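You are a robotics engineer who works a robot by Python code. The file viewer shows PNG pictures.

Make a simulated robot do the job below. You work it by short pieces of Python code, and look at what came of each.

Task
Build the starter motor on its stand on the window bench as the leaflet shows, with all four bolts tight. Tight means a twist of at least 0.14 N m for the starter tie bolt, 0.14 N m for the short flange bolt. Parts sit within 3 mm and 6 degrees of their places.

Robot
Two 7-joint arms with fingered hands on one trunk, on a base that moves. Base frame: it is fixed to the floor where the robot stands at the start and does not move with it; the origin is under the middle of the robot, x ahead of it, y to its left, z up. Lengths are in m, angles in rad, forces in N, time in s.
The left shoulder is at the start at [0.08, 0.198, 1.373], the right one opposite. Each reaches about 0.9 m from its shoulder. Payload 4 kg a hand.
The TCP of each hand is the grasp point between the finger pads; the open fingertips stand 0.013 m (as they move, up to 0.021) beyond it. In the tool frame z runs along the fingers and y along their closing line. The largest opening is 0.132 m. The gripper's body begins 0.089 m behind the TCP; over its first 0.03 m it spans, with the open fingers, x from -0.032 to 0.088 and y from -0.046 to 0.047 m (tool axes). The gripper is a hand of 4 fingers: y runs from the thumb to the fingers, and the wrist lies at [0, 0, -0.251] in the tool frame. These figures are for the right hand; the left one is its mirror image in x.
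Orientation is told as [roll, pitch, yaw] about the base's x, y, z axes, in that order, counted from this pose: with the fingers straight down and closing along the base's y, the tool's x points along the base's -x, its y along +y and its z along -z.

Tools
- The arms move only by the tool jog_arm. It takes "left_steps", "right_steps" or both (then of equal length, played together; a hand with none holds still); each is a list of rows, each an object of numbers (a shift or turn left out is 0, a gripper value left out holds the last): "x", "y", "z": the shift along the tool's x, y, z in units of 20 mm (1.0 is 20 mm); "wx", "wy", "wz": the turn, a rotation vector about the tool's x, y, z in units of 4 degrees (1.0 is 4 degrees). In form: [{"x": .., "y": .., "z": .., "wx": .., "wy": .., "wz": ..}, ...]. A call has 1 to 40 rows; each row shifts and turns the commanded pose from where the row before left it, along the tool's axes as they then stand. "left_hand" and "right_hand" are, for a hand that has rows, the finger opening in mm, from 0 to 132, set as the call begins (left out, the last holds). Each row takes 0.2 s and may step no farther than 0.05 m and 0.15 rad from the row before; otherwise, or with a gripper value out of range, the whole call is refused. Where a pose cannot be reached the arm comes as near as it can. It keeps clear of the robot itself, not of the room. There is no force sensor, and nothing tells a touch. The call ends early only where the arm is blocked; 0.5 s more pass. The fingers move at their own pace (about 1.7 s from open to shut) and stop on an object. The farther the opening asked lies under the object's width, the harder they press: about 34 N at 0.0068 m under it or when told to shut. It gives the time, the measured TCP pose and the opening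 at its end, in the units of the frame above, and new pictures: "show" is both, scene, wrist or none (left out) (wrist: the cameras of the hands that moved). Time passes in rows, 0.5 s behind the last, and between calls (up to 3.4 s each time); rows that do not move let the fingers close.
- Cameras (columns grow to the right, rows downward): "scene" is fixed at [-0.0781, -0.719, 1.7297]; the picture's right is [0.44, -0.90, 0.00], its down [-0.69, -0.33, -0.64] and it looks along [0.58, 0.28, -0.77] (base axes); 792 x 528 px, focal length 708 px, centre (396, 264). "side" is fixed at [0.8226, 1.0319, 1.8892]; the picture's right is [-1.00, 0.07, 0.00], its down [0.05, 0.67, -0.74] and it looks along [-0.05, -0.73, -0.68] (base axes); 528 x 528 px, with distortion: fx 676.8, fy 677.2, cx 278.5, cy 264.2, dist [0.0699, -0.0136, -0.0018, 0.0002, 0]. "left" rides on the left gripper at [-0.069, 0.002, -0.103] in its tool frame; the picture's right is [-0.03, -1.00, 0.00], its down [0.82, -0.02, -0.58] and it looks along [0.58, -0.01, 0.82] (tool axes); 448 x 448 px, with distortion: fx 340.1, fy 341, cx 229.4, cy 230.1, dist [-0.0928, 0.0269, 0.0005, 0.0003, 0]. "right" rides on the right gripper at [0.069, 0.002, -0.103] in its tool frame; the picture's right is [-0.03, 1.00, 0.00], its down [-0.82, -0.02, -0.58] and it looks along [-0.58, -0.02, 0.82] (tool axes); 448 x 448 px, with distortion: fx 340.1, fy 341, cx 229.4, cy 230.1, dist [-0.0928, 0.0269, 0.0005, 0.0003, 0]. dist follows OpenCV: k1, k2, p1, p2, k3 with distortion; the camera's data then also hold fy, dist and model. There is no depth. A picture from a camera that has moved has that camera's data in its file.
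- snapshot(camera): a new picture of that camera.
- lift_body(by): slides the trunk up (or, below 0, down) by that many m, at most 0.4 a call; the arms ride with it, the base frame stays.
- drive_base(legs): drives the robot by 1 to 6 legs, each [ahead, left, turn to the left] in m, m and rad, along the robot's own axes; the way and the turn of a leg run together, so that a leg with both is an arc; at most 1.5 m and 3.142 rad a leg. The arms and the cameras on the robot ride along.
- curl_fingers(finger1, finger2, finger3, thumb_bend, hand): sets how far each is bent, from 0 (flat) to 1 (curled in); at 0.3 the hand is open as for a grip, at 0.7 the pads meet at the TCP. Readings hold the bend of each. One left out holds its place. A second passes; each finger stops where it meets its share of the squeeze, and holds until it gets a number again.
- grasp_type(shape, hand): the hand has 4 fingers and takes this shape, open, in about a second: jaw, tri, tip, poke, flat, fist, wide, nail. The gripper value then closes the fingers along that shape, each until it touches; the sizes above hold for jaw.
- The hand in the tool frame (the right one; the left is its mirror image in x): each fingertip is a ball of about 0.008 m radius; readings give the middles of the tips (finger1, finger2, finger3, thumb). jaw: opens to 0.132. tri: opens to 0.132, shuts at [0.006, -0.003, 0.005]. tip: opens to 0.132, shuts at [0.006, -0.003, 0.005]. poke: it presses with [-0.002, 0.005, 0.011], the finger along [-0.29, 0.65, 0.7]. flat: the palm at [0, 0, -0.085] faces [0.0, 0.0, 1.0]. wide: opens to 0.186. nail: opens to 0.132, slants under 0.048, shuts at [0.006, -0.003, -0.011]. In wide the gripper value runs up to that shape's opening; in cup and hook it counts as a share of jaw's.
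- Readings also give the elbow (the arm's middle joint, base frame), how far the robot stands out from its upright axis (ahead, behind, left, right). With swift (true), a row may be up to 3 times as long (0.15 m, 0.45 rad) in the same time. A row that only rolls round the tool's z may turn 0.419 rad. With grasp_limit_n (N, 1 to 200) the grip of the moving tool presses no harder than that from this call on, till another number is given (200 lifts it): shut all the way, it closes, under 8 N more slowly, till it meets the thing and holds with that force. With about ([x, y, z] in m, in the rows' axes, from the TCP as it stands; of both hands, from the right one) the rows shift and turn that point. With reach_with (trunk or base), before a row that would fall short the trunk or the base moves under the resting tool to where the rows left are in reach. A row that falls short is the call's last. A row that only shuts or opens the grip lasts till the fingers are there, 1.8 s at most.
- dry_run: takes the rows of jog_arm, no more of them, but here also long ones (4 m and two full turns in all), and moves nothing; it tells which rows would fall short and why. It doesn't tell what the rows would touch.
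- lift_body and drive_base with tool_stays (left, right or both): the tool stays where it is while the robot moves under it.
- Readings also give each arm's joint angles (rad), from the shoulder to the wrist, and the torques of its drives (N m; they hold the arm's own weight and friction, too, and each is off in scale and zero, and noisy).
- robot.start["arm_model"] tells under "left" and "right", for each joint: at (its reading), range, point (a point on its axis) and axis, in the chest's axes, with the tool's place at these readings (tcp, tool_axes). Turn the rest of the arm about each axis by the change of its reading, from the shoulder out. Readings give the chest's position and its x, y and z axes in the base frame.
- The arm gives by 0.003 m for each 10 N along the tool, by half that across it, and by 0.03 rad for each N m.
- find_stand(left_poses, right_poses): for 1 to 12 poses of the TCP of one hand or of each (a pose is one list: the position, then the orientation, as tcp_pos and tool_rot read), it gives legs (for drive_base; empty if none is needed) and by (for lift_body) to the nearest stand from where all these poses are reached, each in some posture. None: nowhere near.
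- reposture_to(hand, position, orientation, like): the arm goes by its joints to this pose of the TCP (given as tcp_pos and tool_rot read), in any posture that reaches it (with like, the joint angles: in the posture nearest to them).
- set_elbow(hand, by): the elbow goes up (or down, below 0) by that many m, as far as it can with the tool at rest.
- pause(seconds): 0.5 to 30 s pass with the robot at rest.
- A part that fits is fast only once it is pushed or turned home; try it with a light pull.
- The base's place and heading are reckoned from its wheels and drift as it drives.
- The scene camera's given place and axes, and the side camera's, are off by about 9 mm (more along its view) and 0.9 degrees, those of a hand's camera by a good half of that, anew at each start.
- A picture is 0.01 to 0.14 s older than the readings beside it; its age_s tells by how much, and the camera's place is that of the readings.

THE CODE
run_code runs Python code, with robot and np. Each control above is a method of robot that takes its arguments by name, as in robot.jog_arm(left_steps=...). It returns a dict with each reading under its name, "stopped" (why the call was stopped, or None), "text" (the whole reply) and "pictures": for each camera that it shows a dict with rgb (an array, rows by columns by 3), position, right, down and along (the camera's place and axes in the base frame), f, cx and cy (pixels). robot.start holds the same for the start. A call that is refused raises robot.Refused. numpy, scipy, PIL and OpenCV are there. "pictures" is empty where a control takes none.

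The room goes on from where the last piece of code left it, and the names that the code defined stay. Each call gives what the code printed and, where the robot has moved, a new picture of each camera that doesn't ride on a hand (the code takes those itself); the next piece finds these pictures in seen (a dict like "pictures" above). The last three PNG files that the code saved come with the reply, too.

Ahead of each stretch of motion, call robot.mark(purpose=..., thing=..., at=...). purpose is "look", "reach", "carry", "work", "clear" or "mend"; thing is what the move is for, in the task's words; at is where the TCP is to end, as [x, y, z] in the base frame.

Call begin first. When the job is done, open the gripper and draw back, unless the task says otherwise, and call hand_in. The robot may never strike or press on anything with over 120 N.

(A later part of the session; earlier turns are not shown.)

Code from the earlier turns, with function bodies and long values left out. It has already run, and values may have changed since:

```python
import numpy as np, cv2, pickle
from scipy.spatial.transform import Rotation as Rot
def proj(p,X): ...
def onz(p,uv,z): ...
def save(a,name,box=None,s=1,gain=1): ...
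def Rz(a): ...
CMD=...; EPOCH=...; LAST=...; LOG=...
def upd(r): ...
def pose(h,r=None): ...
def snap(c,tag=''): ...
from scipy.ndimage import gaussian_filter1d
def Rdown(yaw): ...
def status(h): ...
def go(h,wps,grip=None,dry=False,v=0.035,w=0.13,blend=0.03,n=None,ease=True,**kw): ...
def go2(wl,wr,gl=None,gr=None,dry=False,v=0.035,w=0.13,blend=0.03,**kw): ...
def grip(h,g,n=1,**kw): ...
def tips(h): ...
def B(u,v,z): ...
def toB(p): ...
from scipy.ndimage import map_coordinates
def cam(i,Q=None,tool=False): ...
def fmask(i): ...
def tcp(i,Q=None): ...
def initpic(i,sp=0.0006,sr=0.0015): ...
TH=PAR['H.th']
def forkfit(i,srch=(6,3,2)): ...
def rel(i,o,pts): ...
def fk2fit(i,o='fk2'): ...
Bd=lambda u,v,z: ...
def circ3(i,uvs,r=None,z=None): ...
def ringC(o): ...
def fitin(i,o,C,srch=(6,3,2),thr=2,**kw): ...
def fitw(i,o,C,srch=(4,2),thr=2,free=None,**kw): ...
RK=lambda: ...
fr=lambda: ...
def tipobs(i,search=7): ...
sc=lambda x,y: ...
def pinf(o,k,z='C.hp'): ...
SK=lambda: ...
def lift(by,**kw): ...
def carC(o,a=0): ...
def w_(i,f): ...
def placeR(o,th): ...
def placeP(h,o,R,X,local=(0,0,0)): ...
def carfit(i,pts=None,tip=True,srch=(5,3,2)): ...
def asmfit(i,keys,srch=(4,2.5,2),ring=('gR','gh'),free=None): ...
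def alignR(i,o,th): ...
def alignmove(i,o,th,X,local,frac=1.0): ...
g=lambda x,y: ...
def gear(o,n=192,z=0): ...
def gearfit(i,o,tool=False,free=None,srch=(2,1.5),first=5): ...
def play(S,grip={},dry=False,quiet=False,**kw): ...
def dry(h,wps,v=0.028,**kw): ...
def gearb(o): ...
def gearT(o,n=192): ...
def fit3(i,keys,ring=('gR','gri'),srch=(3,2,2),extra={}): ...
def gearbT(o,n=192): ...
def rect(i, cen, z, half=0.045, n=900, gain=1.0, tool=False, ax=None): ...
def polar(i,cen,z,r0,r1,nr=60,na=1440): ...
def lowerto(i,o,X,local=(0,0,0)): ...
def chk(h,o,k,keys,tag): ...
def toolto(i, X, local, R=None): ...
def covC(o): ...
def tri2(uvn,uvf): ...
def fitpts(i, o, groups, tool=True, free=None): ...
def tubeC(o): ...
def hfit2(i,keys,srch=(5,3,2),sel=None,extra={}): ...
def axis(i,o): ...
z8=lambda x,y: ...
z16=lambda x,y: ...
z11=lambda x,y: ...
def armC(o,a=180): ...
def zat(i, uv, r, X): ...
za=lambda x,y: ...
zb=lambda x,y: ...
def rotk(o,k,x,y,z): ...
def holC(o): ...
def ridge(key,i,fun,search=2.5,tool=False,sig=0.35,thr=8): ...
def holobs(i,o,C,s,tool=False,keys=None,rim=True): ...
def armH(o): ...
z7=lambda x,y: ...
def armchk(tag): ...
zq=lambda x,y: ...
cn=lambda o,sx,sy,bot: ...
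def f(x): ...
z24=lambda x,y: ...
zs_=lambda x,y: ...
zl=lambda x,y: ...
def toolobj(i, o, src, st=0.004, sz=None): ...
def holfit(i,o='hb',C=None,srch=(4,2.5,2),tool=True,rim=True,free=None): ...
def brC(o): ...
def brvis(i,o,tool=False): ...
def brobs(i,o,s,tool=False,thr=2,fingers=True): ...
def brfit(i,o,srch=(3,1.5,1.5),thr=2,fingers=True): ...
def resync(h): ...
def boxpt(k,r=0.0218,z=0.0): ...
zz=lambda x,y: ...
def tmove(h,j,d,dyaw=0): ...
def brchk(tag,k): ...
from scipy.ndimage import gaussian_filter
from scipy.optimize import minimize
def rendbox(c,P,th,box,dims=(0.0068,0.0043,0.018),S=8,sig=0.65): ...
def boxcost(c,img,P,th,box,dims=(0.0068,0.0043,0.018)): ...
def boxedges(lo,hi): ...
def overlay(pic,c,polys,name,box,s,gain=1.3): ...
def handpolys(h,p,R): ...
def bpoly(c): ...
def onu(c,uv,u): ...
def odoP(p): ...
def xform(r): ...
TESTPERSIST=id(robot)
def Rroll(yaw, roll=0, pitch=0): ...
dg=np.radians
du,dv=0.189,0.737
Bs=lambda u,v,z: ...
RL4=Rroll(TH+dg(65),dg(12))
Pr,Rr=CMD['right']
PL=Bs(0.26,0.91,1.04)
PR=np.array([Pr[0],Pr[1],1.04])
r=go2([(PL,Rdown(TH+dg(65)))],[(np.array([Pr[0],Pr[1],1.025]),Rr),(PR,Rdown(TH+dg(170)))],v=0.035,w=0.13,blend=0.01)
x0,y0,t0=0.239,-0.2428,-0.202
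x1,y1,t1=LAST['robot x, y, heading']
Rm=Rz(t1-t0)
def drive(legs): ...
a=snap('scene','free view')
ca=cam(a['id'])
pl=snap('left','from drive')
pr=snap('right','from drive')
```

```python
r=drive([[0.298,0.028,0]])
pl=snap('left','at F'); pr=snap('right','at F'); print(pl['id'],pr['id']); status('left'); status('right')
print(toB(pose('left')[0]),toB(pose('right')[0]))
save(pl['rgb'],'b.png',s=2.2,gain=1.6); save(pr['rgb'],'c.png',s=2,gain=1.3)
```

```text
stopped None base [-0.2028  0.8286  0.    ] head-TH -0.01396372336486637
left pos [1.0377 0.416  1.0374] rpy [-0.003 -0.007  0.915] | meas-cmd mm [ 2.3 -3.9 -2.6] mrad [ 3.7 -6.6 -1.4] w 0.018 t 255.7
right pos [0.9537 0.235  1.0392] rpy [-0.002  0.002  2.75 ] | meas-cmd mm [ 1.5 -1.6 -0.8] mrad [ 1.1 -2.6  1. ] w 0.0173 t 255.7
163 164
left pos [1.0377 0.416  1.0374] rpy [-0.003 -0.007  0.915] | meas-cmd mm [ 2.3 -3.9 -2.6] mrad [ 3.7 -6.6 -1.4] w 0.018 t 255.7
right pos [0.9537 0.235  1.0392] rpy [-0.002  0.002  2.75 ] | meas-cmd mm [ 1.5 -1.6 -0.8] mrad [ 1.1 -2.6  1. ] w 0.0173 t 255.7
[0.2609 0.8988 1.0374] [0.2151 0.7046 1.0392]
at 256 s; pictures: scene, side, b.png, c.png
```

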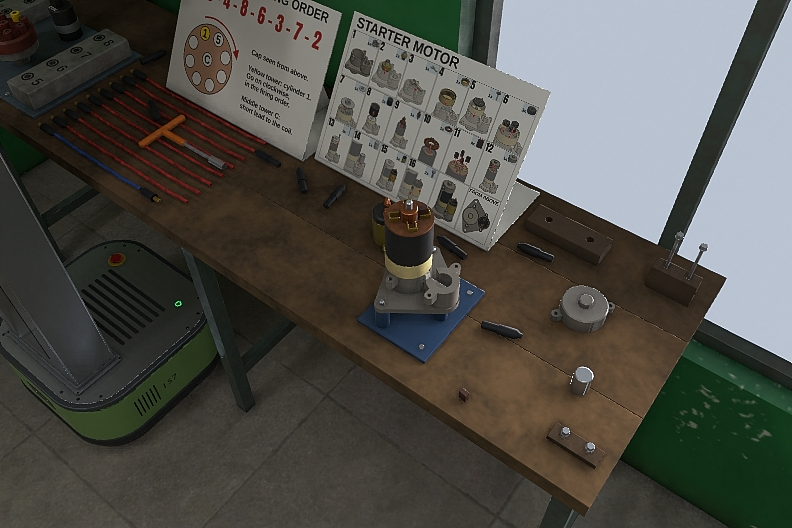

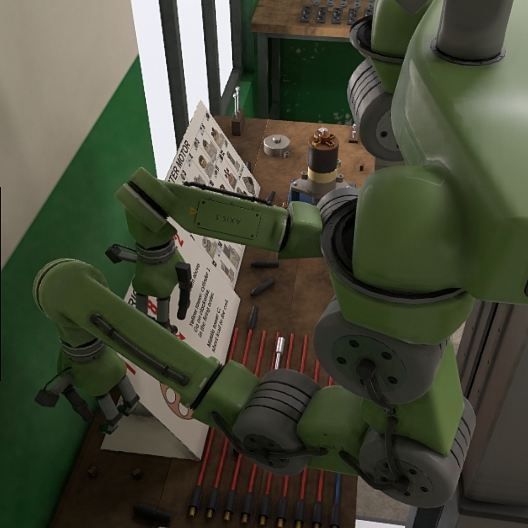

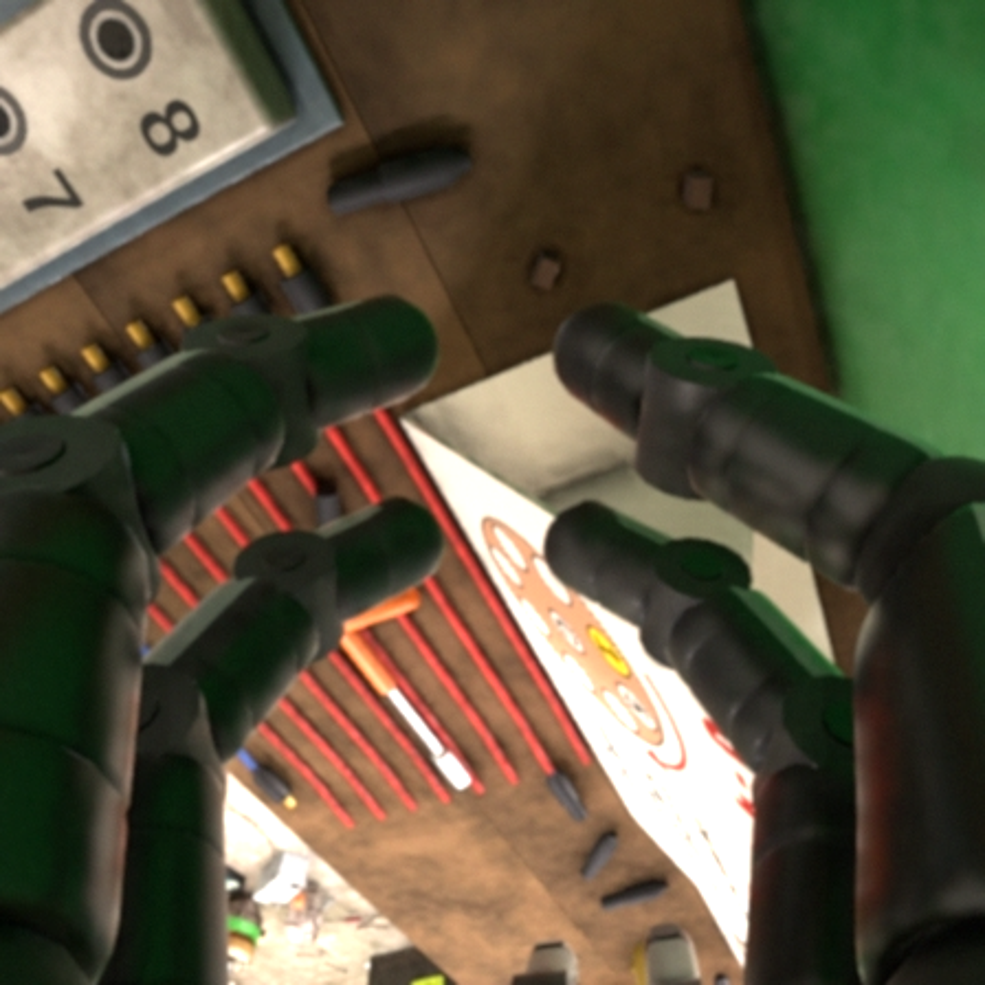

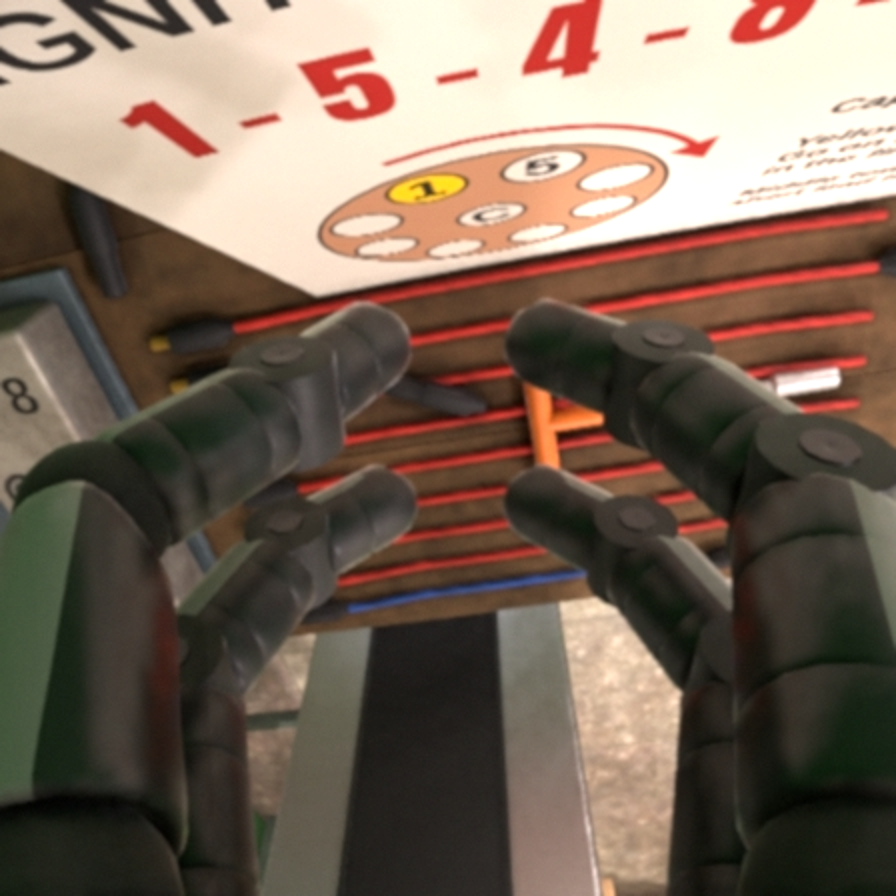

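```python
i=163; initpic(i); c=cam(i)
for nm,uv in dict(baseC1=(735,280),baseC2=(400,416),edge1=(745,20),edge2=(790,200),edge3=(835,390),boot1=(470,160),boot2=(330,198),rigC=(343,124)).items(): print(nm,toB(onz(c,np.array(uv)/2.2-0.27,0.762 if 'boot' not in nm else 0.77)))
FB={}
for nm,uv in dict(b4=(317,86),b3=(248,123)).items():
    P0=onz(c,uv,0.769); P0[2]=0.7602; box=(uv[0]-14,uv[1]-16,uv[0]+15,uv[1]+15); res=[]
    for d in range(20,110,15):
        r_=minimize(lambda x:boxcost(c,LOG[i]['rgb'],P0+[x[0]/1000,x[1]/1000,0],TH+np.radians(d),box),[0,0],method='Nelder-Mead',options=dict(initial_simplex=[[0,0],[1.5,0],[0,1.5]],xatol=0.1,fatol=0.005,maxfev=40))
        res.append((round(r_.fun,2),d,r_.x))
    f0,d,x=min(res,key=lambda t:t[0])
    r_=minimize(lambda x:boxcost(c,LOG[i]['rgb'],P0+[x[0]/1000,x[1]/1000,0],TH+np.radians(x[2]*5),box),[x[0],x[1],d/5],method='Nelder-Mead',options=dict(initial_simplex=np.array([x[0],x[1],d/5])+np.vstack([np.zeros(3),np.eye(3)*0.7]),xatol=0.03,fatol=0.002))
    FB[nm]=(P0+[r_.x[0]/1000,r_.x[1]/1000,0],r_.x[2]*5); print(nm,[(f,d) for f,d,_ in res],toB(FB[nm][0]),FB[nm][1])
def brpolys(P,thd): return [(e@Rz(TH+dg(thd)).T+P,(0,255,0)) for e in boxedges((-0.0068,-0.0043,0),(0.0068,0.0043,0.018))]
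overlay(LOG[i],c,brpolys(*FB['b4'])+brpolys(*FB['b3']),'a.png',(225,55,345,145),8,gain=2.2)
```

```text
baseC1 [0.3496 0.7991 0.762 ]
baseC2 [0.1557 0.8013 0.762 ]
edge1 [0.3855 0.9105 0.762 ]
edge2 [0.3854 0.8271 0.762 ]
edge3 [0.3857 0.7152 0.762 ]
boot1 [0.2513 0.9076 0.77  ]
boot2 [0.1839 0.9204 0.77  ]
rigC [0.2042 0.9456 0.762 ]
b4 [(np.float64(2.01), 20), (np.float64(1.76), 35), (np.float64(1.34), 50), (np.float64(0.95), 65), (np.float64(1.18), 80), (np.float64(1.7), 95)] [0.3435 0.852  0.7602] 67.80693204630542
b3 [(np.float64(1.73), 20), (np.float64(1.1), 35), (np.float64(1.1), 50), (np.float64(1.9), 65), (np.float64(2.62), 80), (np.float64(3.0), 95)] [0.2633 0.8461 0.7602] 42.61167774313627
at 256 s; pictures: a.png
```

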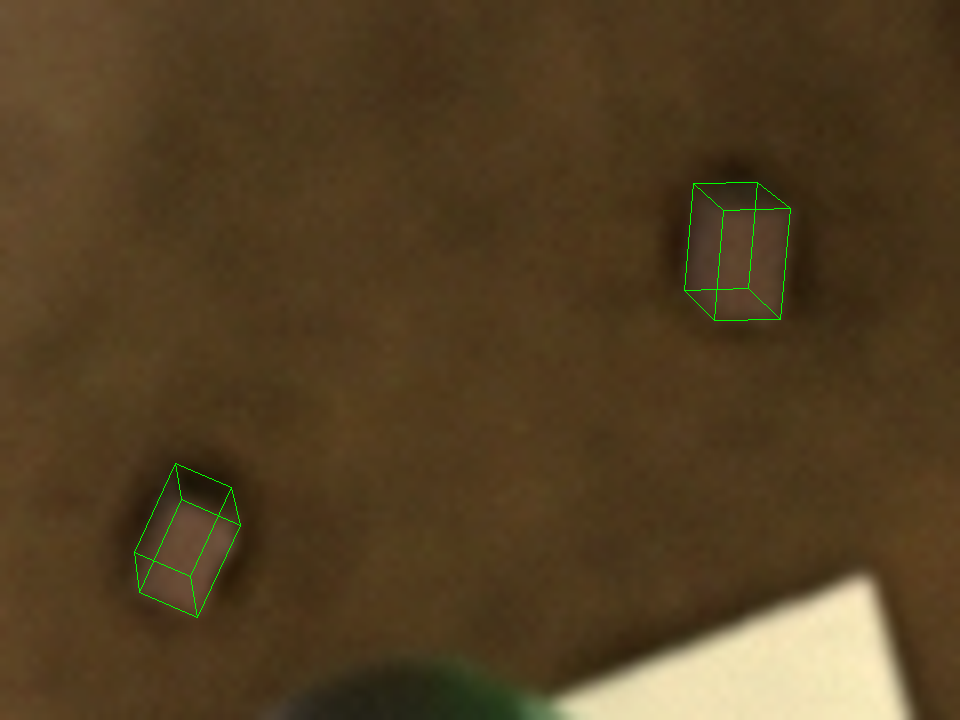

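```python
initpic(164); ct=cam(164,tool=True)
def onplane(c,uv,n,d0):
    p=np.array(c['position']); q=onz(c,uv,p[2]+ (0.1 if np.array(c['along'])[2]>0 else -0.1)); dd=q-p; return p+dd*(d0-p@n)/(dd@n)
for uv in [(828/2,447/2),(660/2,338/2),(895/2,450/2),(713/2,340/2),(282/2,353/2)]: print(onplane(ct,uv,np.array([1,0,0]),0.027)*1000)
b=snap('side','at F'); cb=cam(b['id'])
nv=np.array([-np.sin(TH),np.cos(TH),0]); print('board top corner',toB(onplane(cam(159),(98.5,362),nv,B(0,0.795,0)@nv)))
```

```text
[ 27.      44.1365 -41.3463]
[ 27.      31.199  -11.4433]
[ 27.      52.1756 -42.0779]
[ 27.      39.2741 -12.1393]
[ 27.     -25.9429 -15.3943]
board top corner [0.3073 0.795  1.0246]
at 256 s; pictures: none, as the robot has not moved
```

```python
ca=cam(160); img=LOG[160]['rgb'].astype(float)
def trace(img,p0,p1,n=12,w=4,ch=None):
    p0=np.array(p0,float);p1=np.array(p1,float); d=(p1-p0)/np.linalg.norm(p1-p0); nn=np.array([-d[1],d[0]]); out=[]
    s=np.arange(-w,w+0.01,0.25)
    for t in np.linspace(0,1,n):
        q=p0+(p1-p0)*t; prof=0
        pr_=np.array([np.mean([map_coordinates(img[...,k],[(q+d*e)[1]+nn[1]*s,(q+d*e)[0]+nn[0]*s],order=1) for e in (-1.5,0,1.5)],0) for k in range(3)])
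        f_=pr_[1]-pr_[0] if ch=='g' else pr_.mean(0)
        g_=np.abs(np.gradient(gaussian_filter1d(f_,2))); k=np.argmax(g_[2:-2])+2; out.append(q+nn*s[k])
    return np.array(out)
for nm,p0,p1,z,ch in [('floor R',(628,468),(722,523),0,'g'),('floor L',(3,186),(44,159),0,'g'),('back R',(690,262),(720,277),0.7602,None),('back R2',(548,197),(655,246),0.7602,None),('back L',(150,1),(174,12),0.7602,'g'),('front R',(430,375),(575,480),0.7602,None),('front L',(20,128),(180,243),0.7602,None)]:
    T_=trace(img,p0,p1,n=5,ch=ch); print(nm,[tuple(np.round(toB(onz(ca,q,z))[:2],3).tolist()) for q in T_])
print('front edge by right cam',[toB(onz(cam(164),np.array(q)/2,0.7602)) for q in [(300,634),(590,597)]])
save(LOG[160]['rgb'],'a.png',box=(0,100,200,280),s=4,gain=2)
```

```text
floor R [(0.382, -0.432), (0.383, -0.496), (0.382, -0.558), (0.383, -0.618), (0.382, -0.677)]
floor L [(0.007, 1.803), (0.052, 1.817), (0.092, 1.803), (0.135, 1.8), (0.178, 1.798)]
back R [(0.377, -0.354), (0.377, -0.368), (0.376, -0.382), (0.376, -0.396), (0.376, -0.41)]
back R2 [(0.375, -0.066), (0.376, -0.124), (0.377, -0.18), (0.376, -0.235), (0.376, -0.288)]
back L [(0.38, 1.135), (0.38, 1.112), (0.381, 1.088), (0.38, 1.064), (0.38, 1.041)]
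front R [(-0.107, -0.12), (-0.109, -0.192), (-0.114, -0.26), (-0.11, -0.324), (-0.117, -0.385)]
front L [(-0.14, 0.944), (-0.139, 0.798), (-0.139, 0.662), (-0.14, 0.535), (-0.156, 0.412)]
front edge by right cam [array([-0.1324,  0.9127,  0.7602]), array([-0.1354,  0.6654,  0.7602])]
at 256 s; pictures: a.png
```

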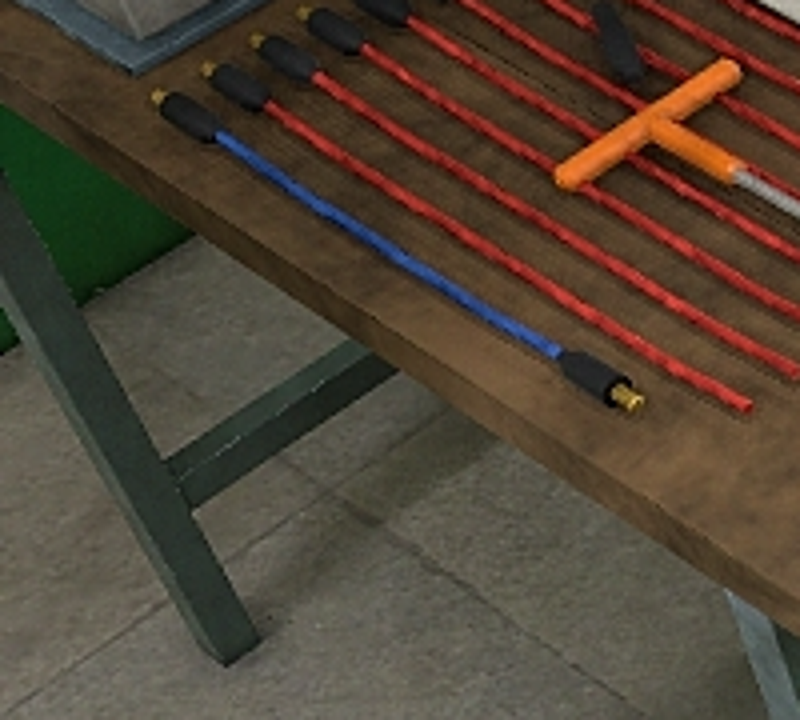

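```python
def handspheres(h,gap=16):
    sg=1 if h=='right' else -1; L=[]; o=gap/2+8
    for sx in (-1,1):
        for sy in (-1,1):
            x=sx*18
            for (y,z,r_) in [(o,5,8.5),(o+13,-12,10.5),(o+20,-26,10),(o+26,-41,11),(o+23,-60,10),(o+20,-80,10)]: L.append((x,sy*y,z,r_))
            for z,xx_,yy_ in ((-100,21,35),(-115,18,28)): L.append((sx*xx_,sy*yy_,z,12))
    L+=[(0,0,-135,34),(0,0,-160,31),(0,0,-185,33),(0,0,-210,38),(0,0,-251,50),(sg*76,0,-110,16),(sg*55,0,-115,10),(sg*70,0,-130,8),(0,-38,-115,14)]
    return np.array(L)/1000
def clear(h,P,R,gap=16):
    Sx=handspheres(h,gap); W_=np.array([toB(P+R@s[:3]) for s in Sx]); r_=Sx[:,3]
    wall=(0.391-W_[:,0]-r_).min(); tab=(W_[:,2]-0.7602-r_).min()
    e=np.array([0.32-0.156,0,1.025-0.76]); Ln=np.linalg.norm(e); e/=Ln
    d=W_-[0.156,0,0.76]; t=np.clip(d@e,0,Ln); Q=np.array([0.156,0,0.76])+t[:,None]*e; Q[:,1]=np.clip(W_[:,1],0.38,0.801)
    return np.round(np.array([wall,(np.linalg.norm(W_-Q,axis=1)-r_).min(),tab])*1000,1)
def pathclear(h,wps,gap=16):
    from scipy.spatial.transform import Slerp
    p0,R0=CMD[h]
    for p1,R1 in wps:
        sl=Slerp([0,1],Rot.from_matrix([R0,R1])); cs=np.array([clear(h,p0+(p1-p0)*t,sl(t).as_matrix(),gap) for t in np.linspace(0,1,15)])
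        print('wall/board/table min',cs.min(0),'end',cs[-1]); p0,R0=p1,R1
R4=Rroll(TH+dg(FB['b4'][1]),dg(13))
X4=FB['b4'][0]+[0,0,0.0135]
G4=X4-R4@np.array([-0.018,0,0.005]); print(toB(G4))
H4=G4+[0,0,0.030]+Bd(-5,6,0)
wps=[(G4+Bd(-20,40,130),R4),(H4,R4),(G4,R4)]
pathclear('left',wps); dry('left',wps)
```

```text
[0.3357 0.8358 0.7786]
wall/board/table min [ 28.2  39.1 131.4] end [ 28.2  39.1 131.4]
wall/board/table min [13.2 23.7 31.4] end [13.2 23.7 31.4]
wall/board/table min [ 8.2 13.7  1.4] end [ 8.2 13.7  1.4]
14 every row is in reach
at 256 s; pictures: scene, side
```

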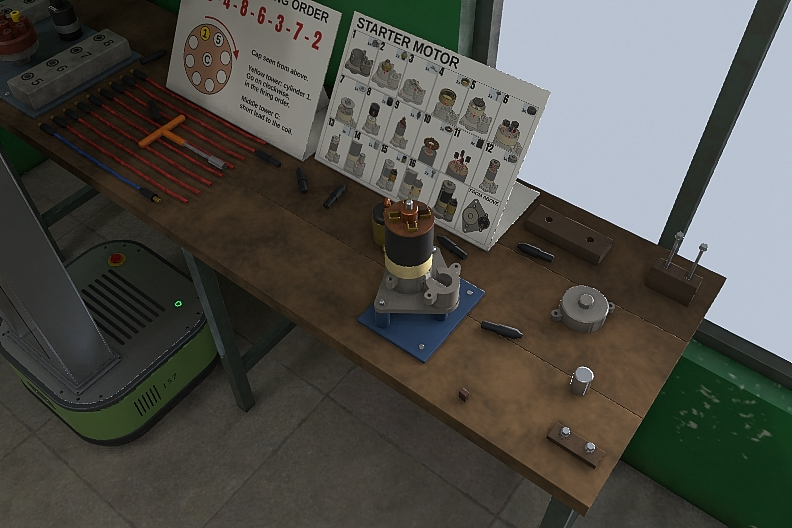

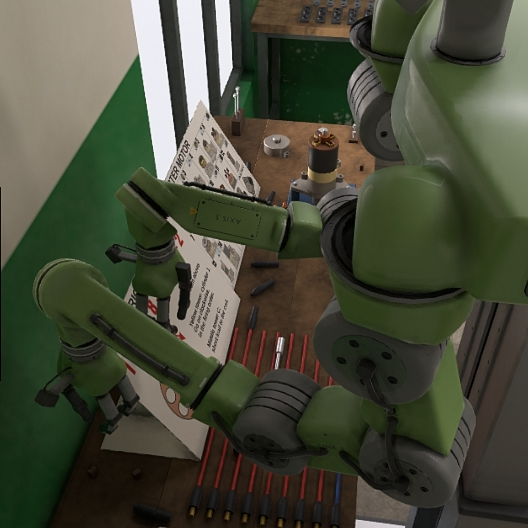

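```python
robot.mark(purpose='reach',thing='brush 4',at=[float(x) for x in G4])
r=go('left',wps[:2],grip=16,v=0.028,grasp_limit_n=7)
pl=snap('left','hover b4'); i=pl['id']; initpic(i); c=cam(i); tips('left'); print(i,LAST['left_elbow'])
overlay(LOG[i],c,brpolys(*FB['b4'])+brpolys(*FB['b3']),'a.png',(0,0,448,448),2.2,gain=1.8)
```

```text
left pos [1.1014 0.3441 0.8094] rpy [-0.228 -0.005  0.977] | meas-cmd mm [ 6.9 -1.9  0.8] mrad [ 3.5 -3.7 -3.4] w 0.0152 t 259.2
tips [[-17.9, 15.4, 5.5], [18.1, 16.2, 4.0], [17.5, -15.8, 5.2], [-18.5, -15.9, 5.3]] [0.65, 0.65, 0.65, 0.66] jaw
166 [0.8051, 0.5418, 1.1291]
at 259 s; pictures: scene, side, a.png
```

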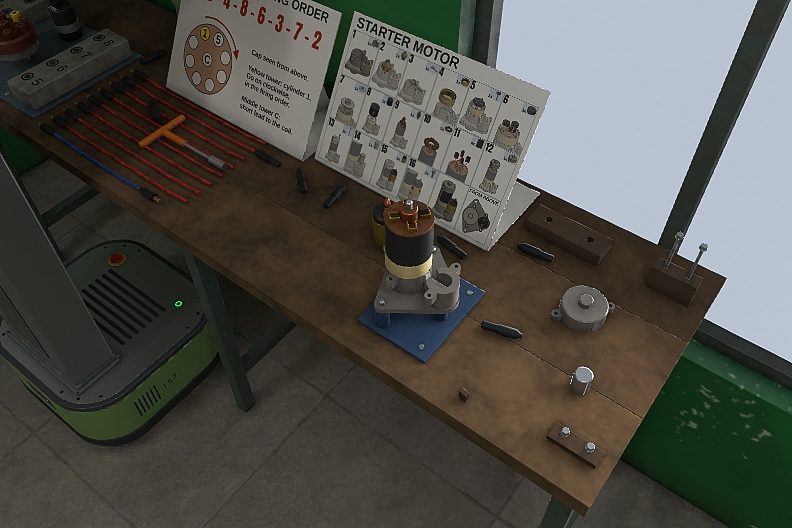

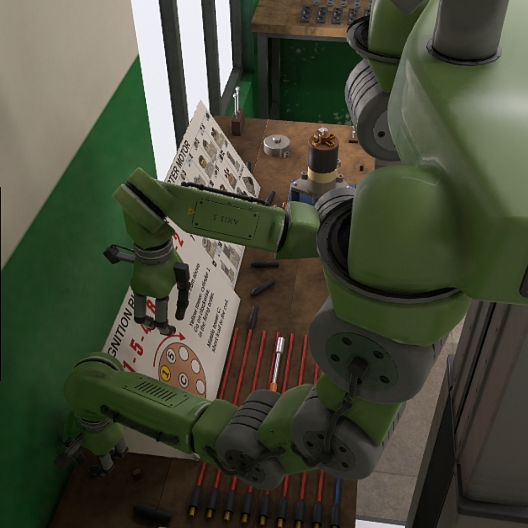

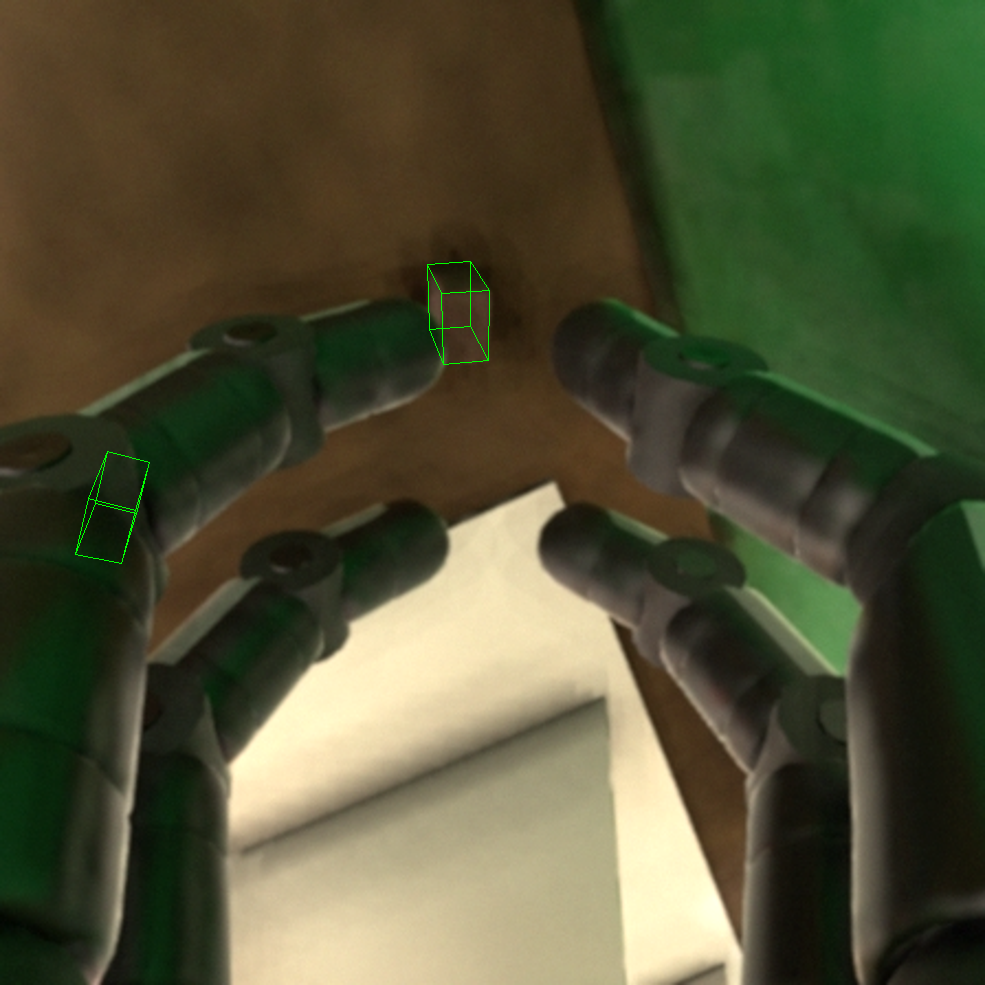

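```python
def fmaskpoly(i): return fmask(i)
def boxcost2(c,img,P,th,box,msk=None,dims=(0.0068,0.0043,0.018)):
    M=rendbox(c,P,th,box,dims,S=4,sig=1.0); x0,y0,x1,y1=box; I=img[y0:y1,x0:x1].astype(float)
    yy_,xx_=np.mgrid[0:y1-y0,0:x1-x0]; bg=1-sum(M)
    A=np.stack([m.ravel() for m in M]+[bg.ravel(),(bg*xx_).ravel(),(bg*yy_).ravel(),(gaussian_filter(sum(M),5)*bg).ravel()],1)
    Ls=I.sum(2)+15; Y=np.stack([(I[...,2])/Ls*150,(I[...,1])/Ls*150,np.log(Ls)*6],-1).reshape(-1,3)
    if msk is not None: m=msk[y0:y1,x0:x1].ravel(); A=A[m]; Y=Y[m]
    co=np.linalg.lstsq(A,Y,rcond=None)[0]; return ((A@co-Y)**2).mean()
def fitbox(i,P0,thd,msk=None,half=(24,34),freez=False):
    c=cam(i); uv=np.round(np.array(proj(c,P0+[0,0,0.009])).ravel()).astype(int); box=(uv[0]-half[0],uv[1]-half[1],uv[0]+half[0],uv[1]+half[1])
    n=4 if freez else 3
    f_=lambda x:boxcost2(c,LOG[i]['rgb'],P0+[x[0]/1000,x[1]/1000,(x[3]/1000 if freez else 0)],TH+dg(thd+x[2]*4),box,msk)
    r_=minimize(f_,np.zeros(n),method='Nelder-Mead',options=dict(initial_simplex=np.vstack([np.zeros(n),np.eye(n)*0.7]),xatol=0.03,fatol=0.0005)); x=r_.x
    print('fit',x,r_.fun); return P0+[x[0]/1000,x[1]/1000,(x[3]/1000 if freez else 0)],thd+x[2]*4
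msk=np.ones((448,448),bool); yy_,xx_=np.mgrid[0:448,0:448]; msk&=((xx_-178)**2+(yy_-158)**2>25**2)
F4=fitbox(i,*FB['b4'],msk=msk); print(toB(F4[0]),F4[1])
overlay(LOG[i],c,brpolys(*F4),'a.png',(160,95,280,200),8,gain=2.6)
save(LOG[i]['rgb'],'b.png',box=(160,95,280,200),s=8,gain=2.6)
print('base corner',toB(onz(c,(556/2.2-0.27,482/2.2-0.27),0.762)),'edge',toB(onz(c,(600/2.2,100/2.2),0.7602)),toB(onz(c,(640/2.2,260/2.2),0.7602)))
print(toB(pose('left')[0]),clear('left',*pose('left')),LAST['robot x, y, heading'],LAST['chest position'],LAST['chest axes'])
```

```text
fit [ 0.1971 -0.2572 -0.2805] 3.698816742630095
[0.3438 0.8518 0.7602] 66.68484949964763
base corner [0.3489 0.7992 0.762 ] edge [0.3843 0.8744 0.7602] [0.3835 0.8415 0.7602]
[0.3378 0.8413 0.8094] [ 6.2 21.8 32.1] [0.5694, 0.4407, -0.217] [0.5751, 0.4409, 1.4261] [[0.9773, -0.2118, -0.0018], [0.2118, 0.9773, 0.0003], [0.0017, -0.0007, 1.0]]
at 259 s; pictures: a.png, b.png
```

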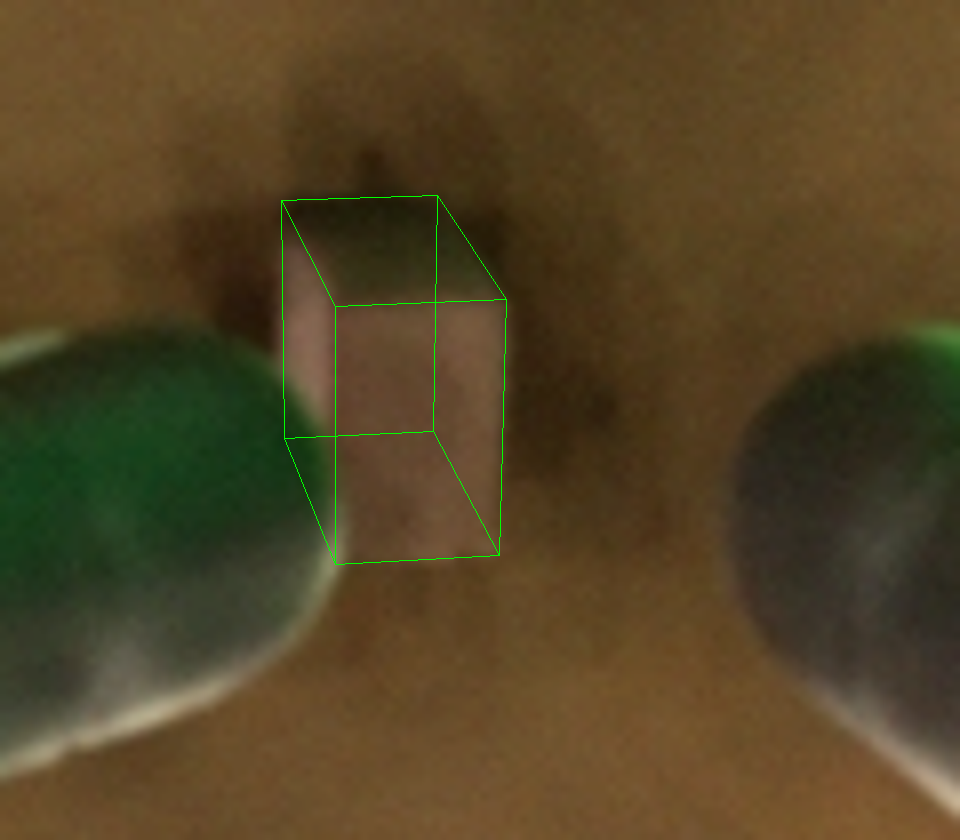

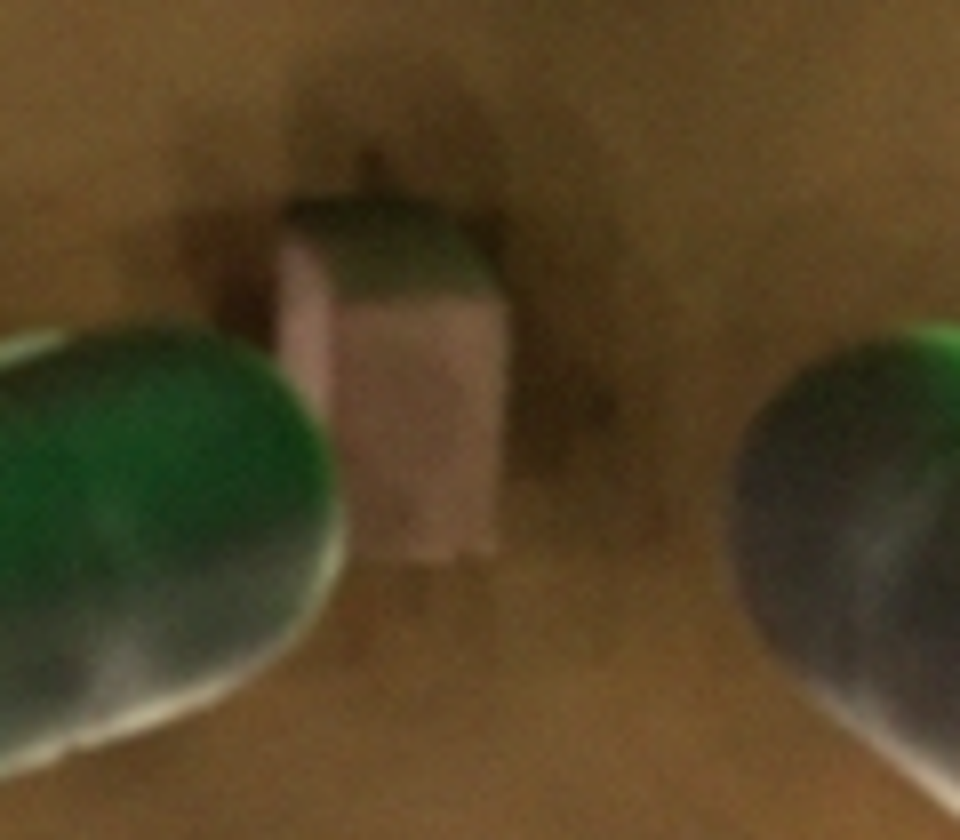

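```python
tp,tR=tcp(i); mid=np.array([-0.0182,-0.0002,0.0054])
d=(F4[0]+[0,0,0.0138])-(tp+tR@mid); print(d*1000)
P,R=CMD['left']
r=go('left',[(P+d*[1,1,0.35],R),(P+d,R)],v=0.007,blend=0.004)
pl=snap('left','at b4'); i=pl['id']; initpic(i); c=cam(i); tips('left'); print(LAST['left_joint torques'])
tp,tR=tcp(i); print('pair-mid rel brush',Rz(-TH-dg(F4[1]))@(tp+tR@mid-F4[0])*1000,clear('left',tp,tR))
overlay(LOG[i],c,brpolys(*F4),'a.png',(150,90,310,250),6,gain=2.6)
```

```text
[ -3.2684  -4.9594 -29.5317]
left pos [1.0991 0.339  0.7797] rpy [-0.228 -0.005  0.977] | meas-cmd mm [ 7.9 -2.1  0.7] mrad [ 3.5 -3.7 -3.4] w 0.0152 t 260.9
tips [[-17.9, 15.4, 5.5], [18.1, 16.2, 4.0], [17.5, -15.8, 5.2], [-18.5, -15.9, 5.3]] [0.65, 0.65, 0.65, 0.66] jaw
[-0.32, 10.65, 11.0, 5.48, 0.09, -0.34, 0.0]
pair-mid rel brush [ 0.5099 -1.3384 13.8679] [ 7.  12.4  1.9]
at 261 s; pictures: scene, side, a.png
```

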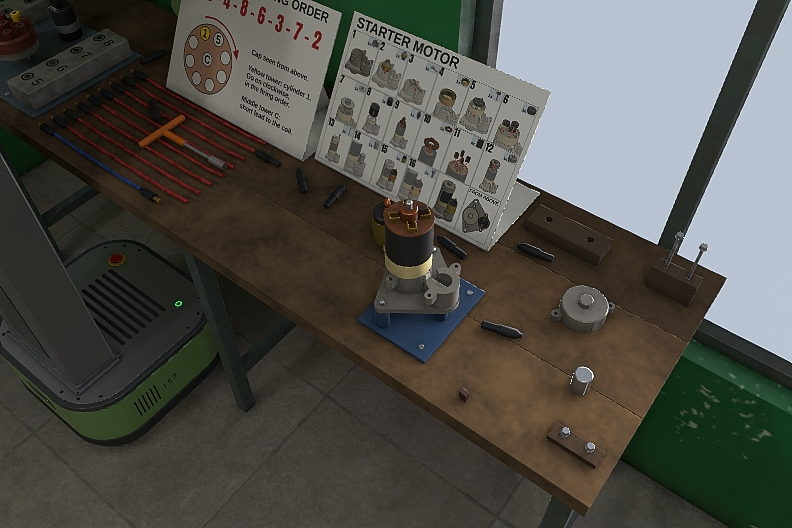

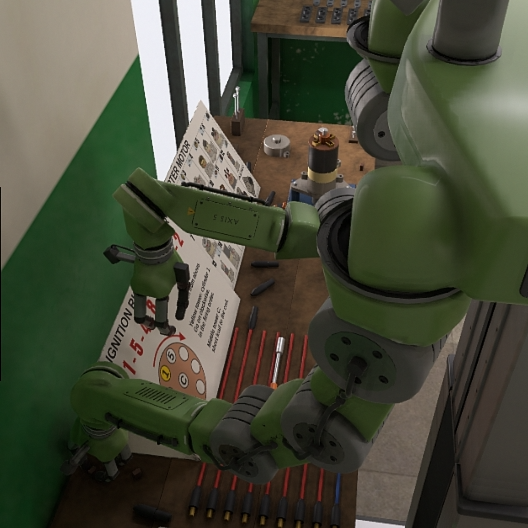

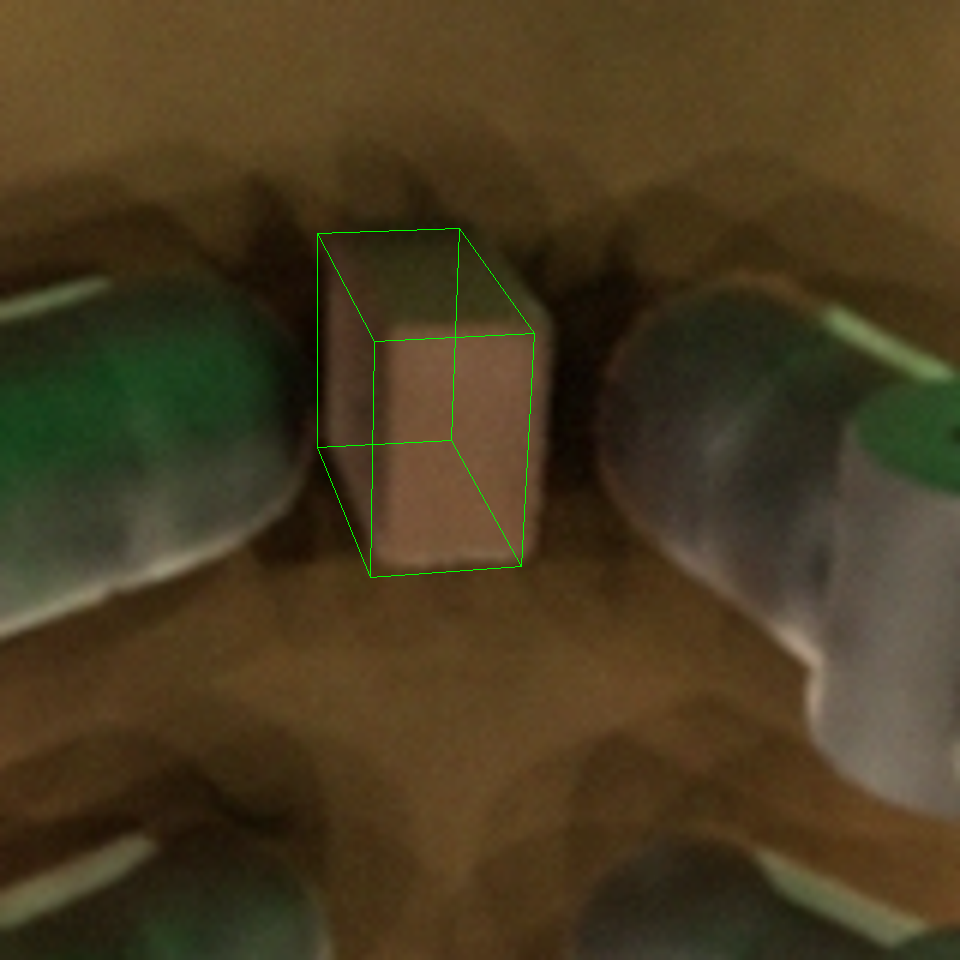

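```python
grip('left',0,n=7,grasp_limit_n=7)
pl=snap('left','closed b4'); i=pl['id']; initpic(i); c=cam(i)
overlay(LOG[i],c,[],'a.png',(150,90,310,290),5,gain=2.6)
```

```text
left pos [1.0988 0.339  0.7799] rpy [-0.228 -0.005  0.977] | meas-cmd mm [ 7.6 -2.1  0.9] mrad [ 3.5 -3.7 -3.4] w 0.0022 t 262.8
tips [[-17.3, 10.8, 5.6], [17.6, 5.6, 4.3], [17.9, -7.5, 3.8], [-18.2, -8.5, 5.0]] [0.68, 0.71, 0.71, 0.69]
at 263 s; pictures: scene, side, a.png
```

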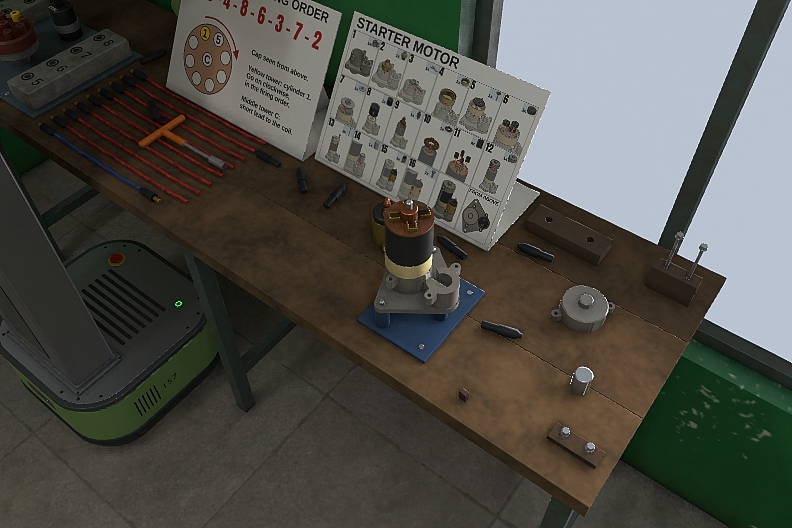

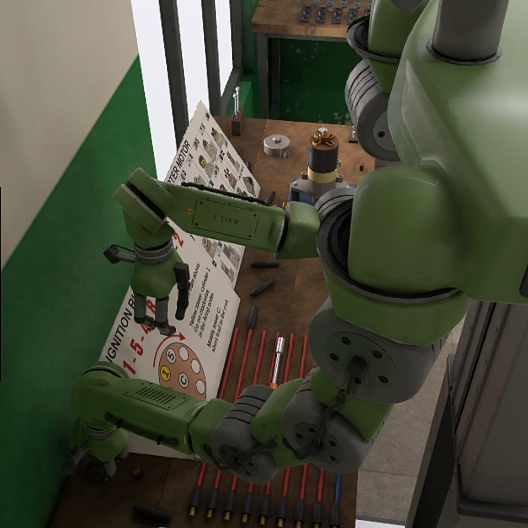

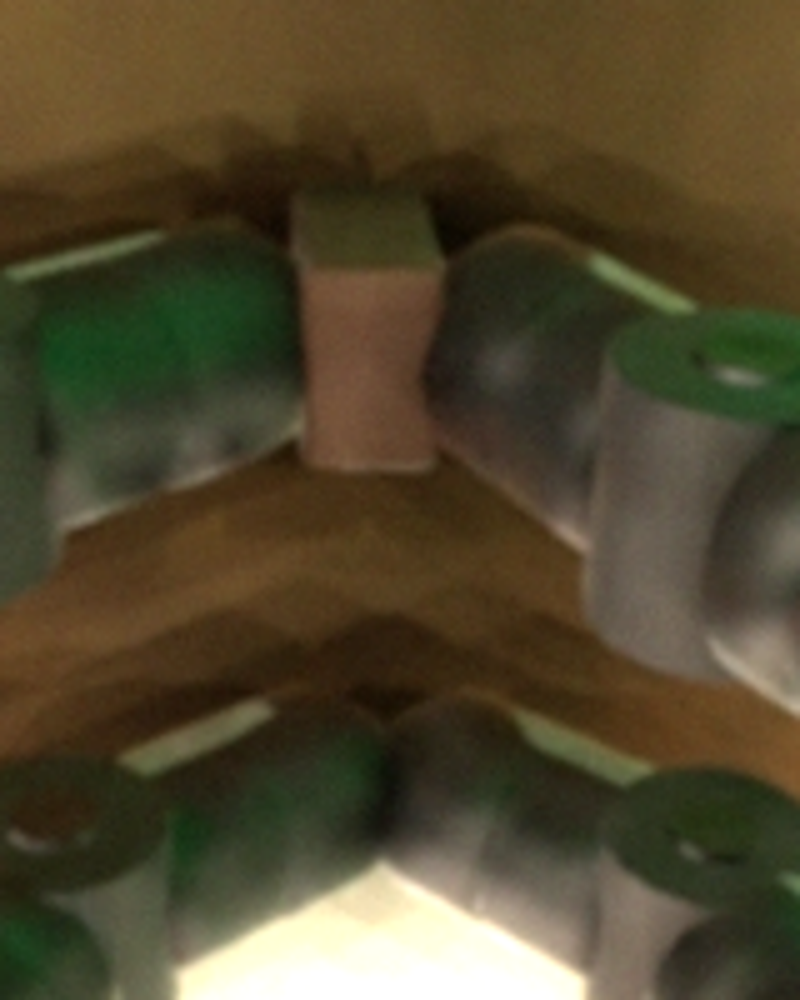

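```python
a=snap('scene','rig'); ca=cam(a['id']); save(a['rgb'],'b.png',box=(0,0,180,130),s=5,gain=1.6)
pb=onz(ca,(22,60),0.765); print('distributor foot',toB(pb)); print('top',toB(onplane(ca,(13,16),nv,pb@nv)))
P,R=CMD['left']; off=pose('left')[0]-P
LC=B(0.19,1.09,1.045)
wps=[(P+Bd(-2,2,25),R),(P+Bd(-35,45,120),R),(LC,Rdown(TH+dg(45)))]
CMD['left'][0]=P+off; pathclear('left',[(p+off,R_) for p,R_ in wps],gap=4); CMD['left'][0]=P
dry('left',wps)
```

```text
distributor foot [0.0163 1.1623 0.765 ]
top [0.041  1.1623 0.8683]
wall/board/table min [13.  13.7  4.1] end [15.  19.1 29.1]
wall/board/table min [15.  19.1 29.1] end [ 48.   44.  124.1]
wall/board/table min [ 48.   44.  124.1] end [123.4 269.1 272.2]
20 every row is in reach
at 263 s; pictures: scene, side, b.png
```

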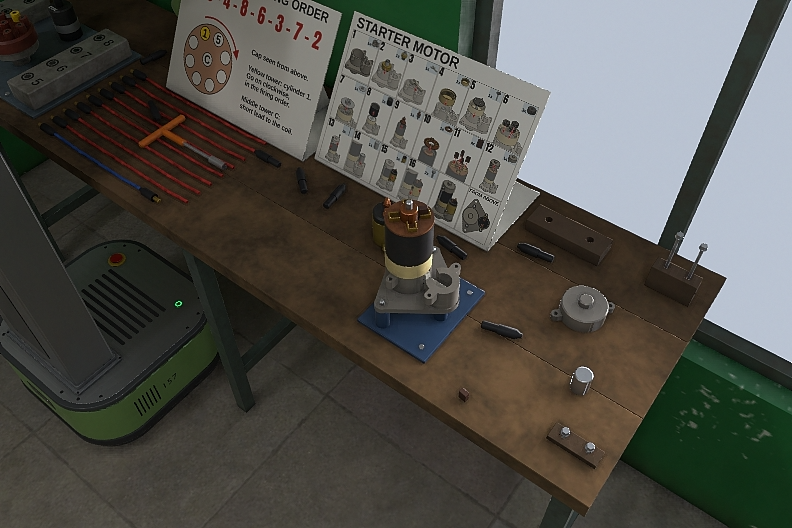

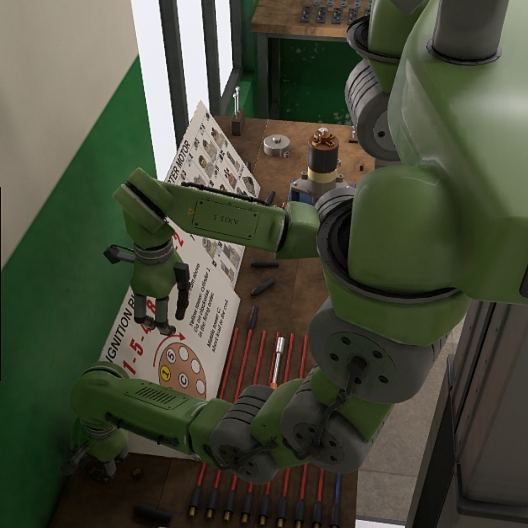

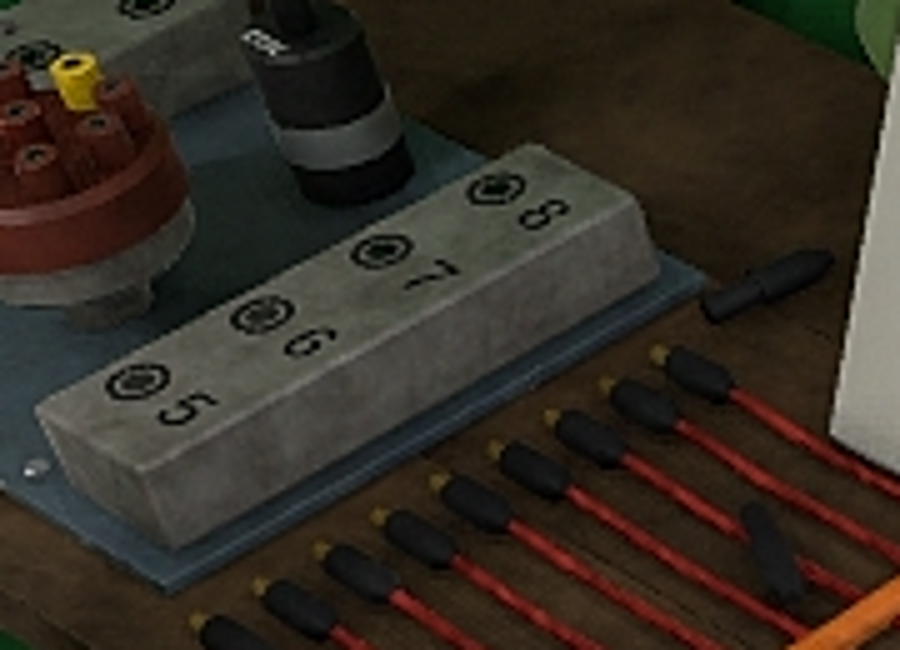

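```python
robot.mark(purpose='carry',thing='brush 4',at=[float(x) for x in LC])
r=go('left',wps,v=0.03,blend=0.02)
pl=snap('left','carry b4'); initpic(pl['id']); tips('left'); save(pl['rgb'],'a.png',box=(150,90,310,290),s=4,gain=1.8)
resync('right'); status('right')
R3=Rdown(TH+dg(FB['b3'][1]+180)); G3=FB['b3'][0]+[0,0,0.0152]-R3@np.array([-0.018,0,0.005]); print(toB(G3))
H3=G3+[0,0,0.028]
wr=[(B(0.235,0.87,1.02),Rdown(TH+dg(205))),(G3+Bd(-3,25,110),R3),(H3,R3),(G3,R3)]
pathclear('right',wr,gap=17); dry('right',wr)
```

```text
STOPPED stopped in row 18 (left hand): the arm was blocked (arm near the robot's body); the commanded pose is now the measured one
t: 267.2
left_tcp_pos: [1.0156, 0.6017, 1.0397]
left_tool_rot: [-0.011, -0.007, 0.599]
left_grip_width: 0.0021
left_shape: jaw
left_bend: [0.68, 0.71, 0.71, 0.69]
left_fingertips: [[-0.0173, 0.0108, 0.0056], [0.0176, 0.0056, 0.0043], [0.0179, -0.0075, 0.0038], [-0.0182, -0.0085, 0.005]]
left_joint angles: [0.171, -0.695, 1.408, 1.318, 1.986, 2.716, -2.087]
left_joint torques: [-0.85, 3.74, 12.33, 5.93, 0.04, -0.11, -0.05]
left_elbow: [0.7206, 0.6184, 1.1874]
right_tcp_pos: [0.9567, 0.2345, 1.0378]
right_tool_rot: [-0.001, -0.001, 2.75]
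right_grip_width: 0.0173
right_shape: jaw
right_bend: [0.65, 0.65, 0.65, 0.65]
right_fingertips: [[0.0185, 0.017, 0.0054], [-0.018, 0.0167, 0.0051], [-0.0175, -0.017, 0.005], [0.0186, -0.0159, 0.0055]]
right_joint angles: [-0.22, -0.689, 1.604, 1.019, 2.155, 2.505, -2.161]
right_joint torques: [-0.09, 6.95, 11.62, 6.45, 0.14, 0.03, 0.11]
right_elbow: [0.6559, 0.2304, 1.2163]
left joints allow a turn about the tool's z of: [0.0, -5.236]
trunk travel left (down, up): [-0.829, 0.011]
robot x, y, heading: [0.5694, 0.4407, -0.217]
stands out: [0.514, 0.275, 0.329, 0.285]
chest position: [0.5743, 0.4421, 1.4197]
chest axes: [[0.9773, -0.2117, -0.0014], [0.2117, 0.9773, -0.0002], [0.0015, -0.0001, 1.0]]
stopped in row 18 (left hand): the arm was blocked (arm near the robot's body); the commanded pose is now the measured one
left pos [1.0156 0.6017 1.0397] rpy [-0.011 -0.007  0.599] | meas-cmd mm [  8.8 -15.8  -5.3] mrad [ -5.2 -11.9  16.6] w 0.0021 t 267.2
tips [[-17.3, 10.8, 5.6], [17.6, 5.6, 4.3], [17.9, -7.5, 3.8], [-18.2, -8.5, 5.0]] [0.68, 0.71, 0.71, 0.69] jaw
right pos [0.9567 0.2345 1.0378] rpy [-0.001 -0.001  2.75 ] | meas-cmd mm [0. 0. 0.] mrad [1.3 0.5 0. ] w 0.0173 t 267.2
[0.2765 0.8582 0.7804]
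wall/board/table min [ 70.9  47.9 246.3] end [ 71.1  61.2 246.3]
wall/board/table min [ 45.5  24.  116.7] end [ 45.5  32.5 116.7]
wall/board/table min [42.5 18.2 34.7] end [42.5 20.5 34.7]
wall/board/table min [42.5 20.   6.7] end [42.5 20.   6.7]
20 every row is in reach
at 267 s; pictures: scene, side, a.png
```

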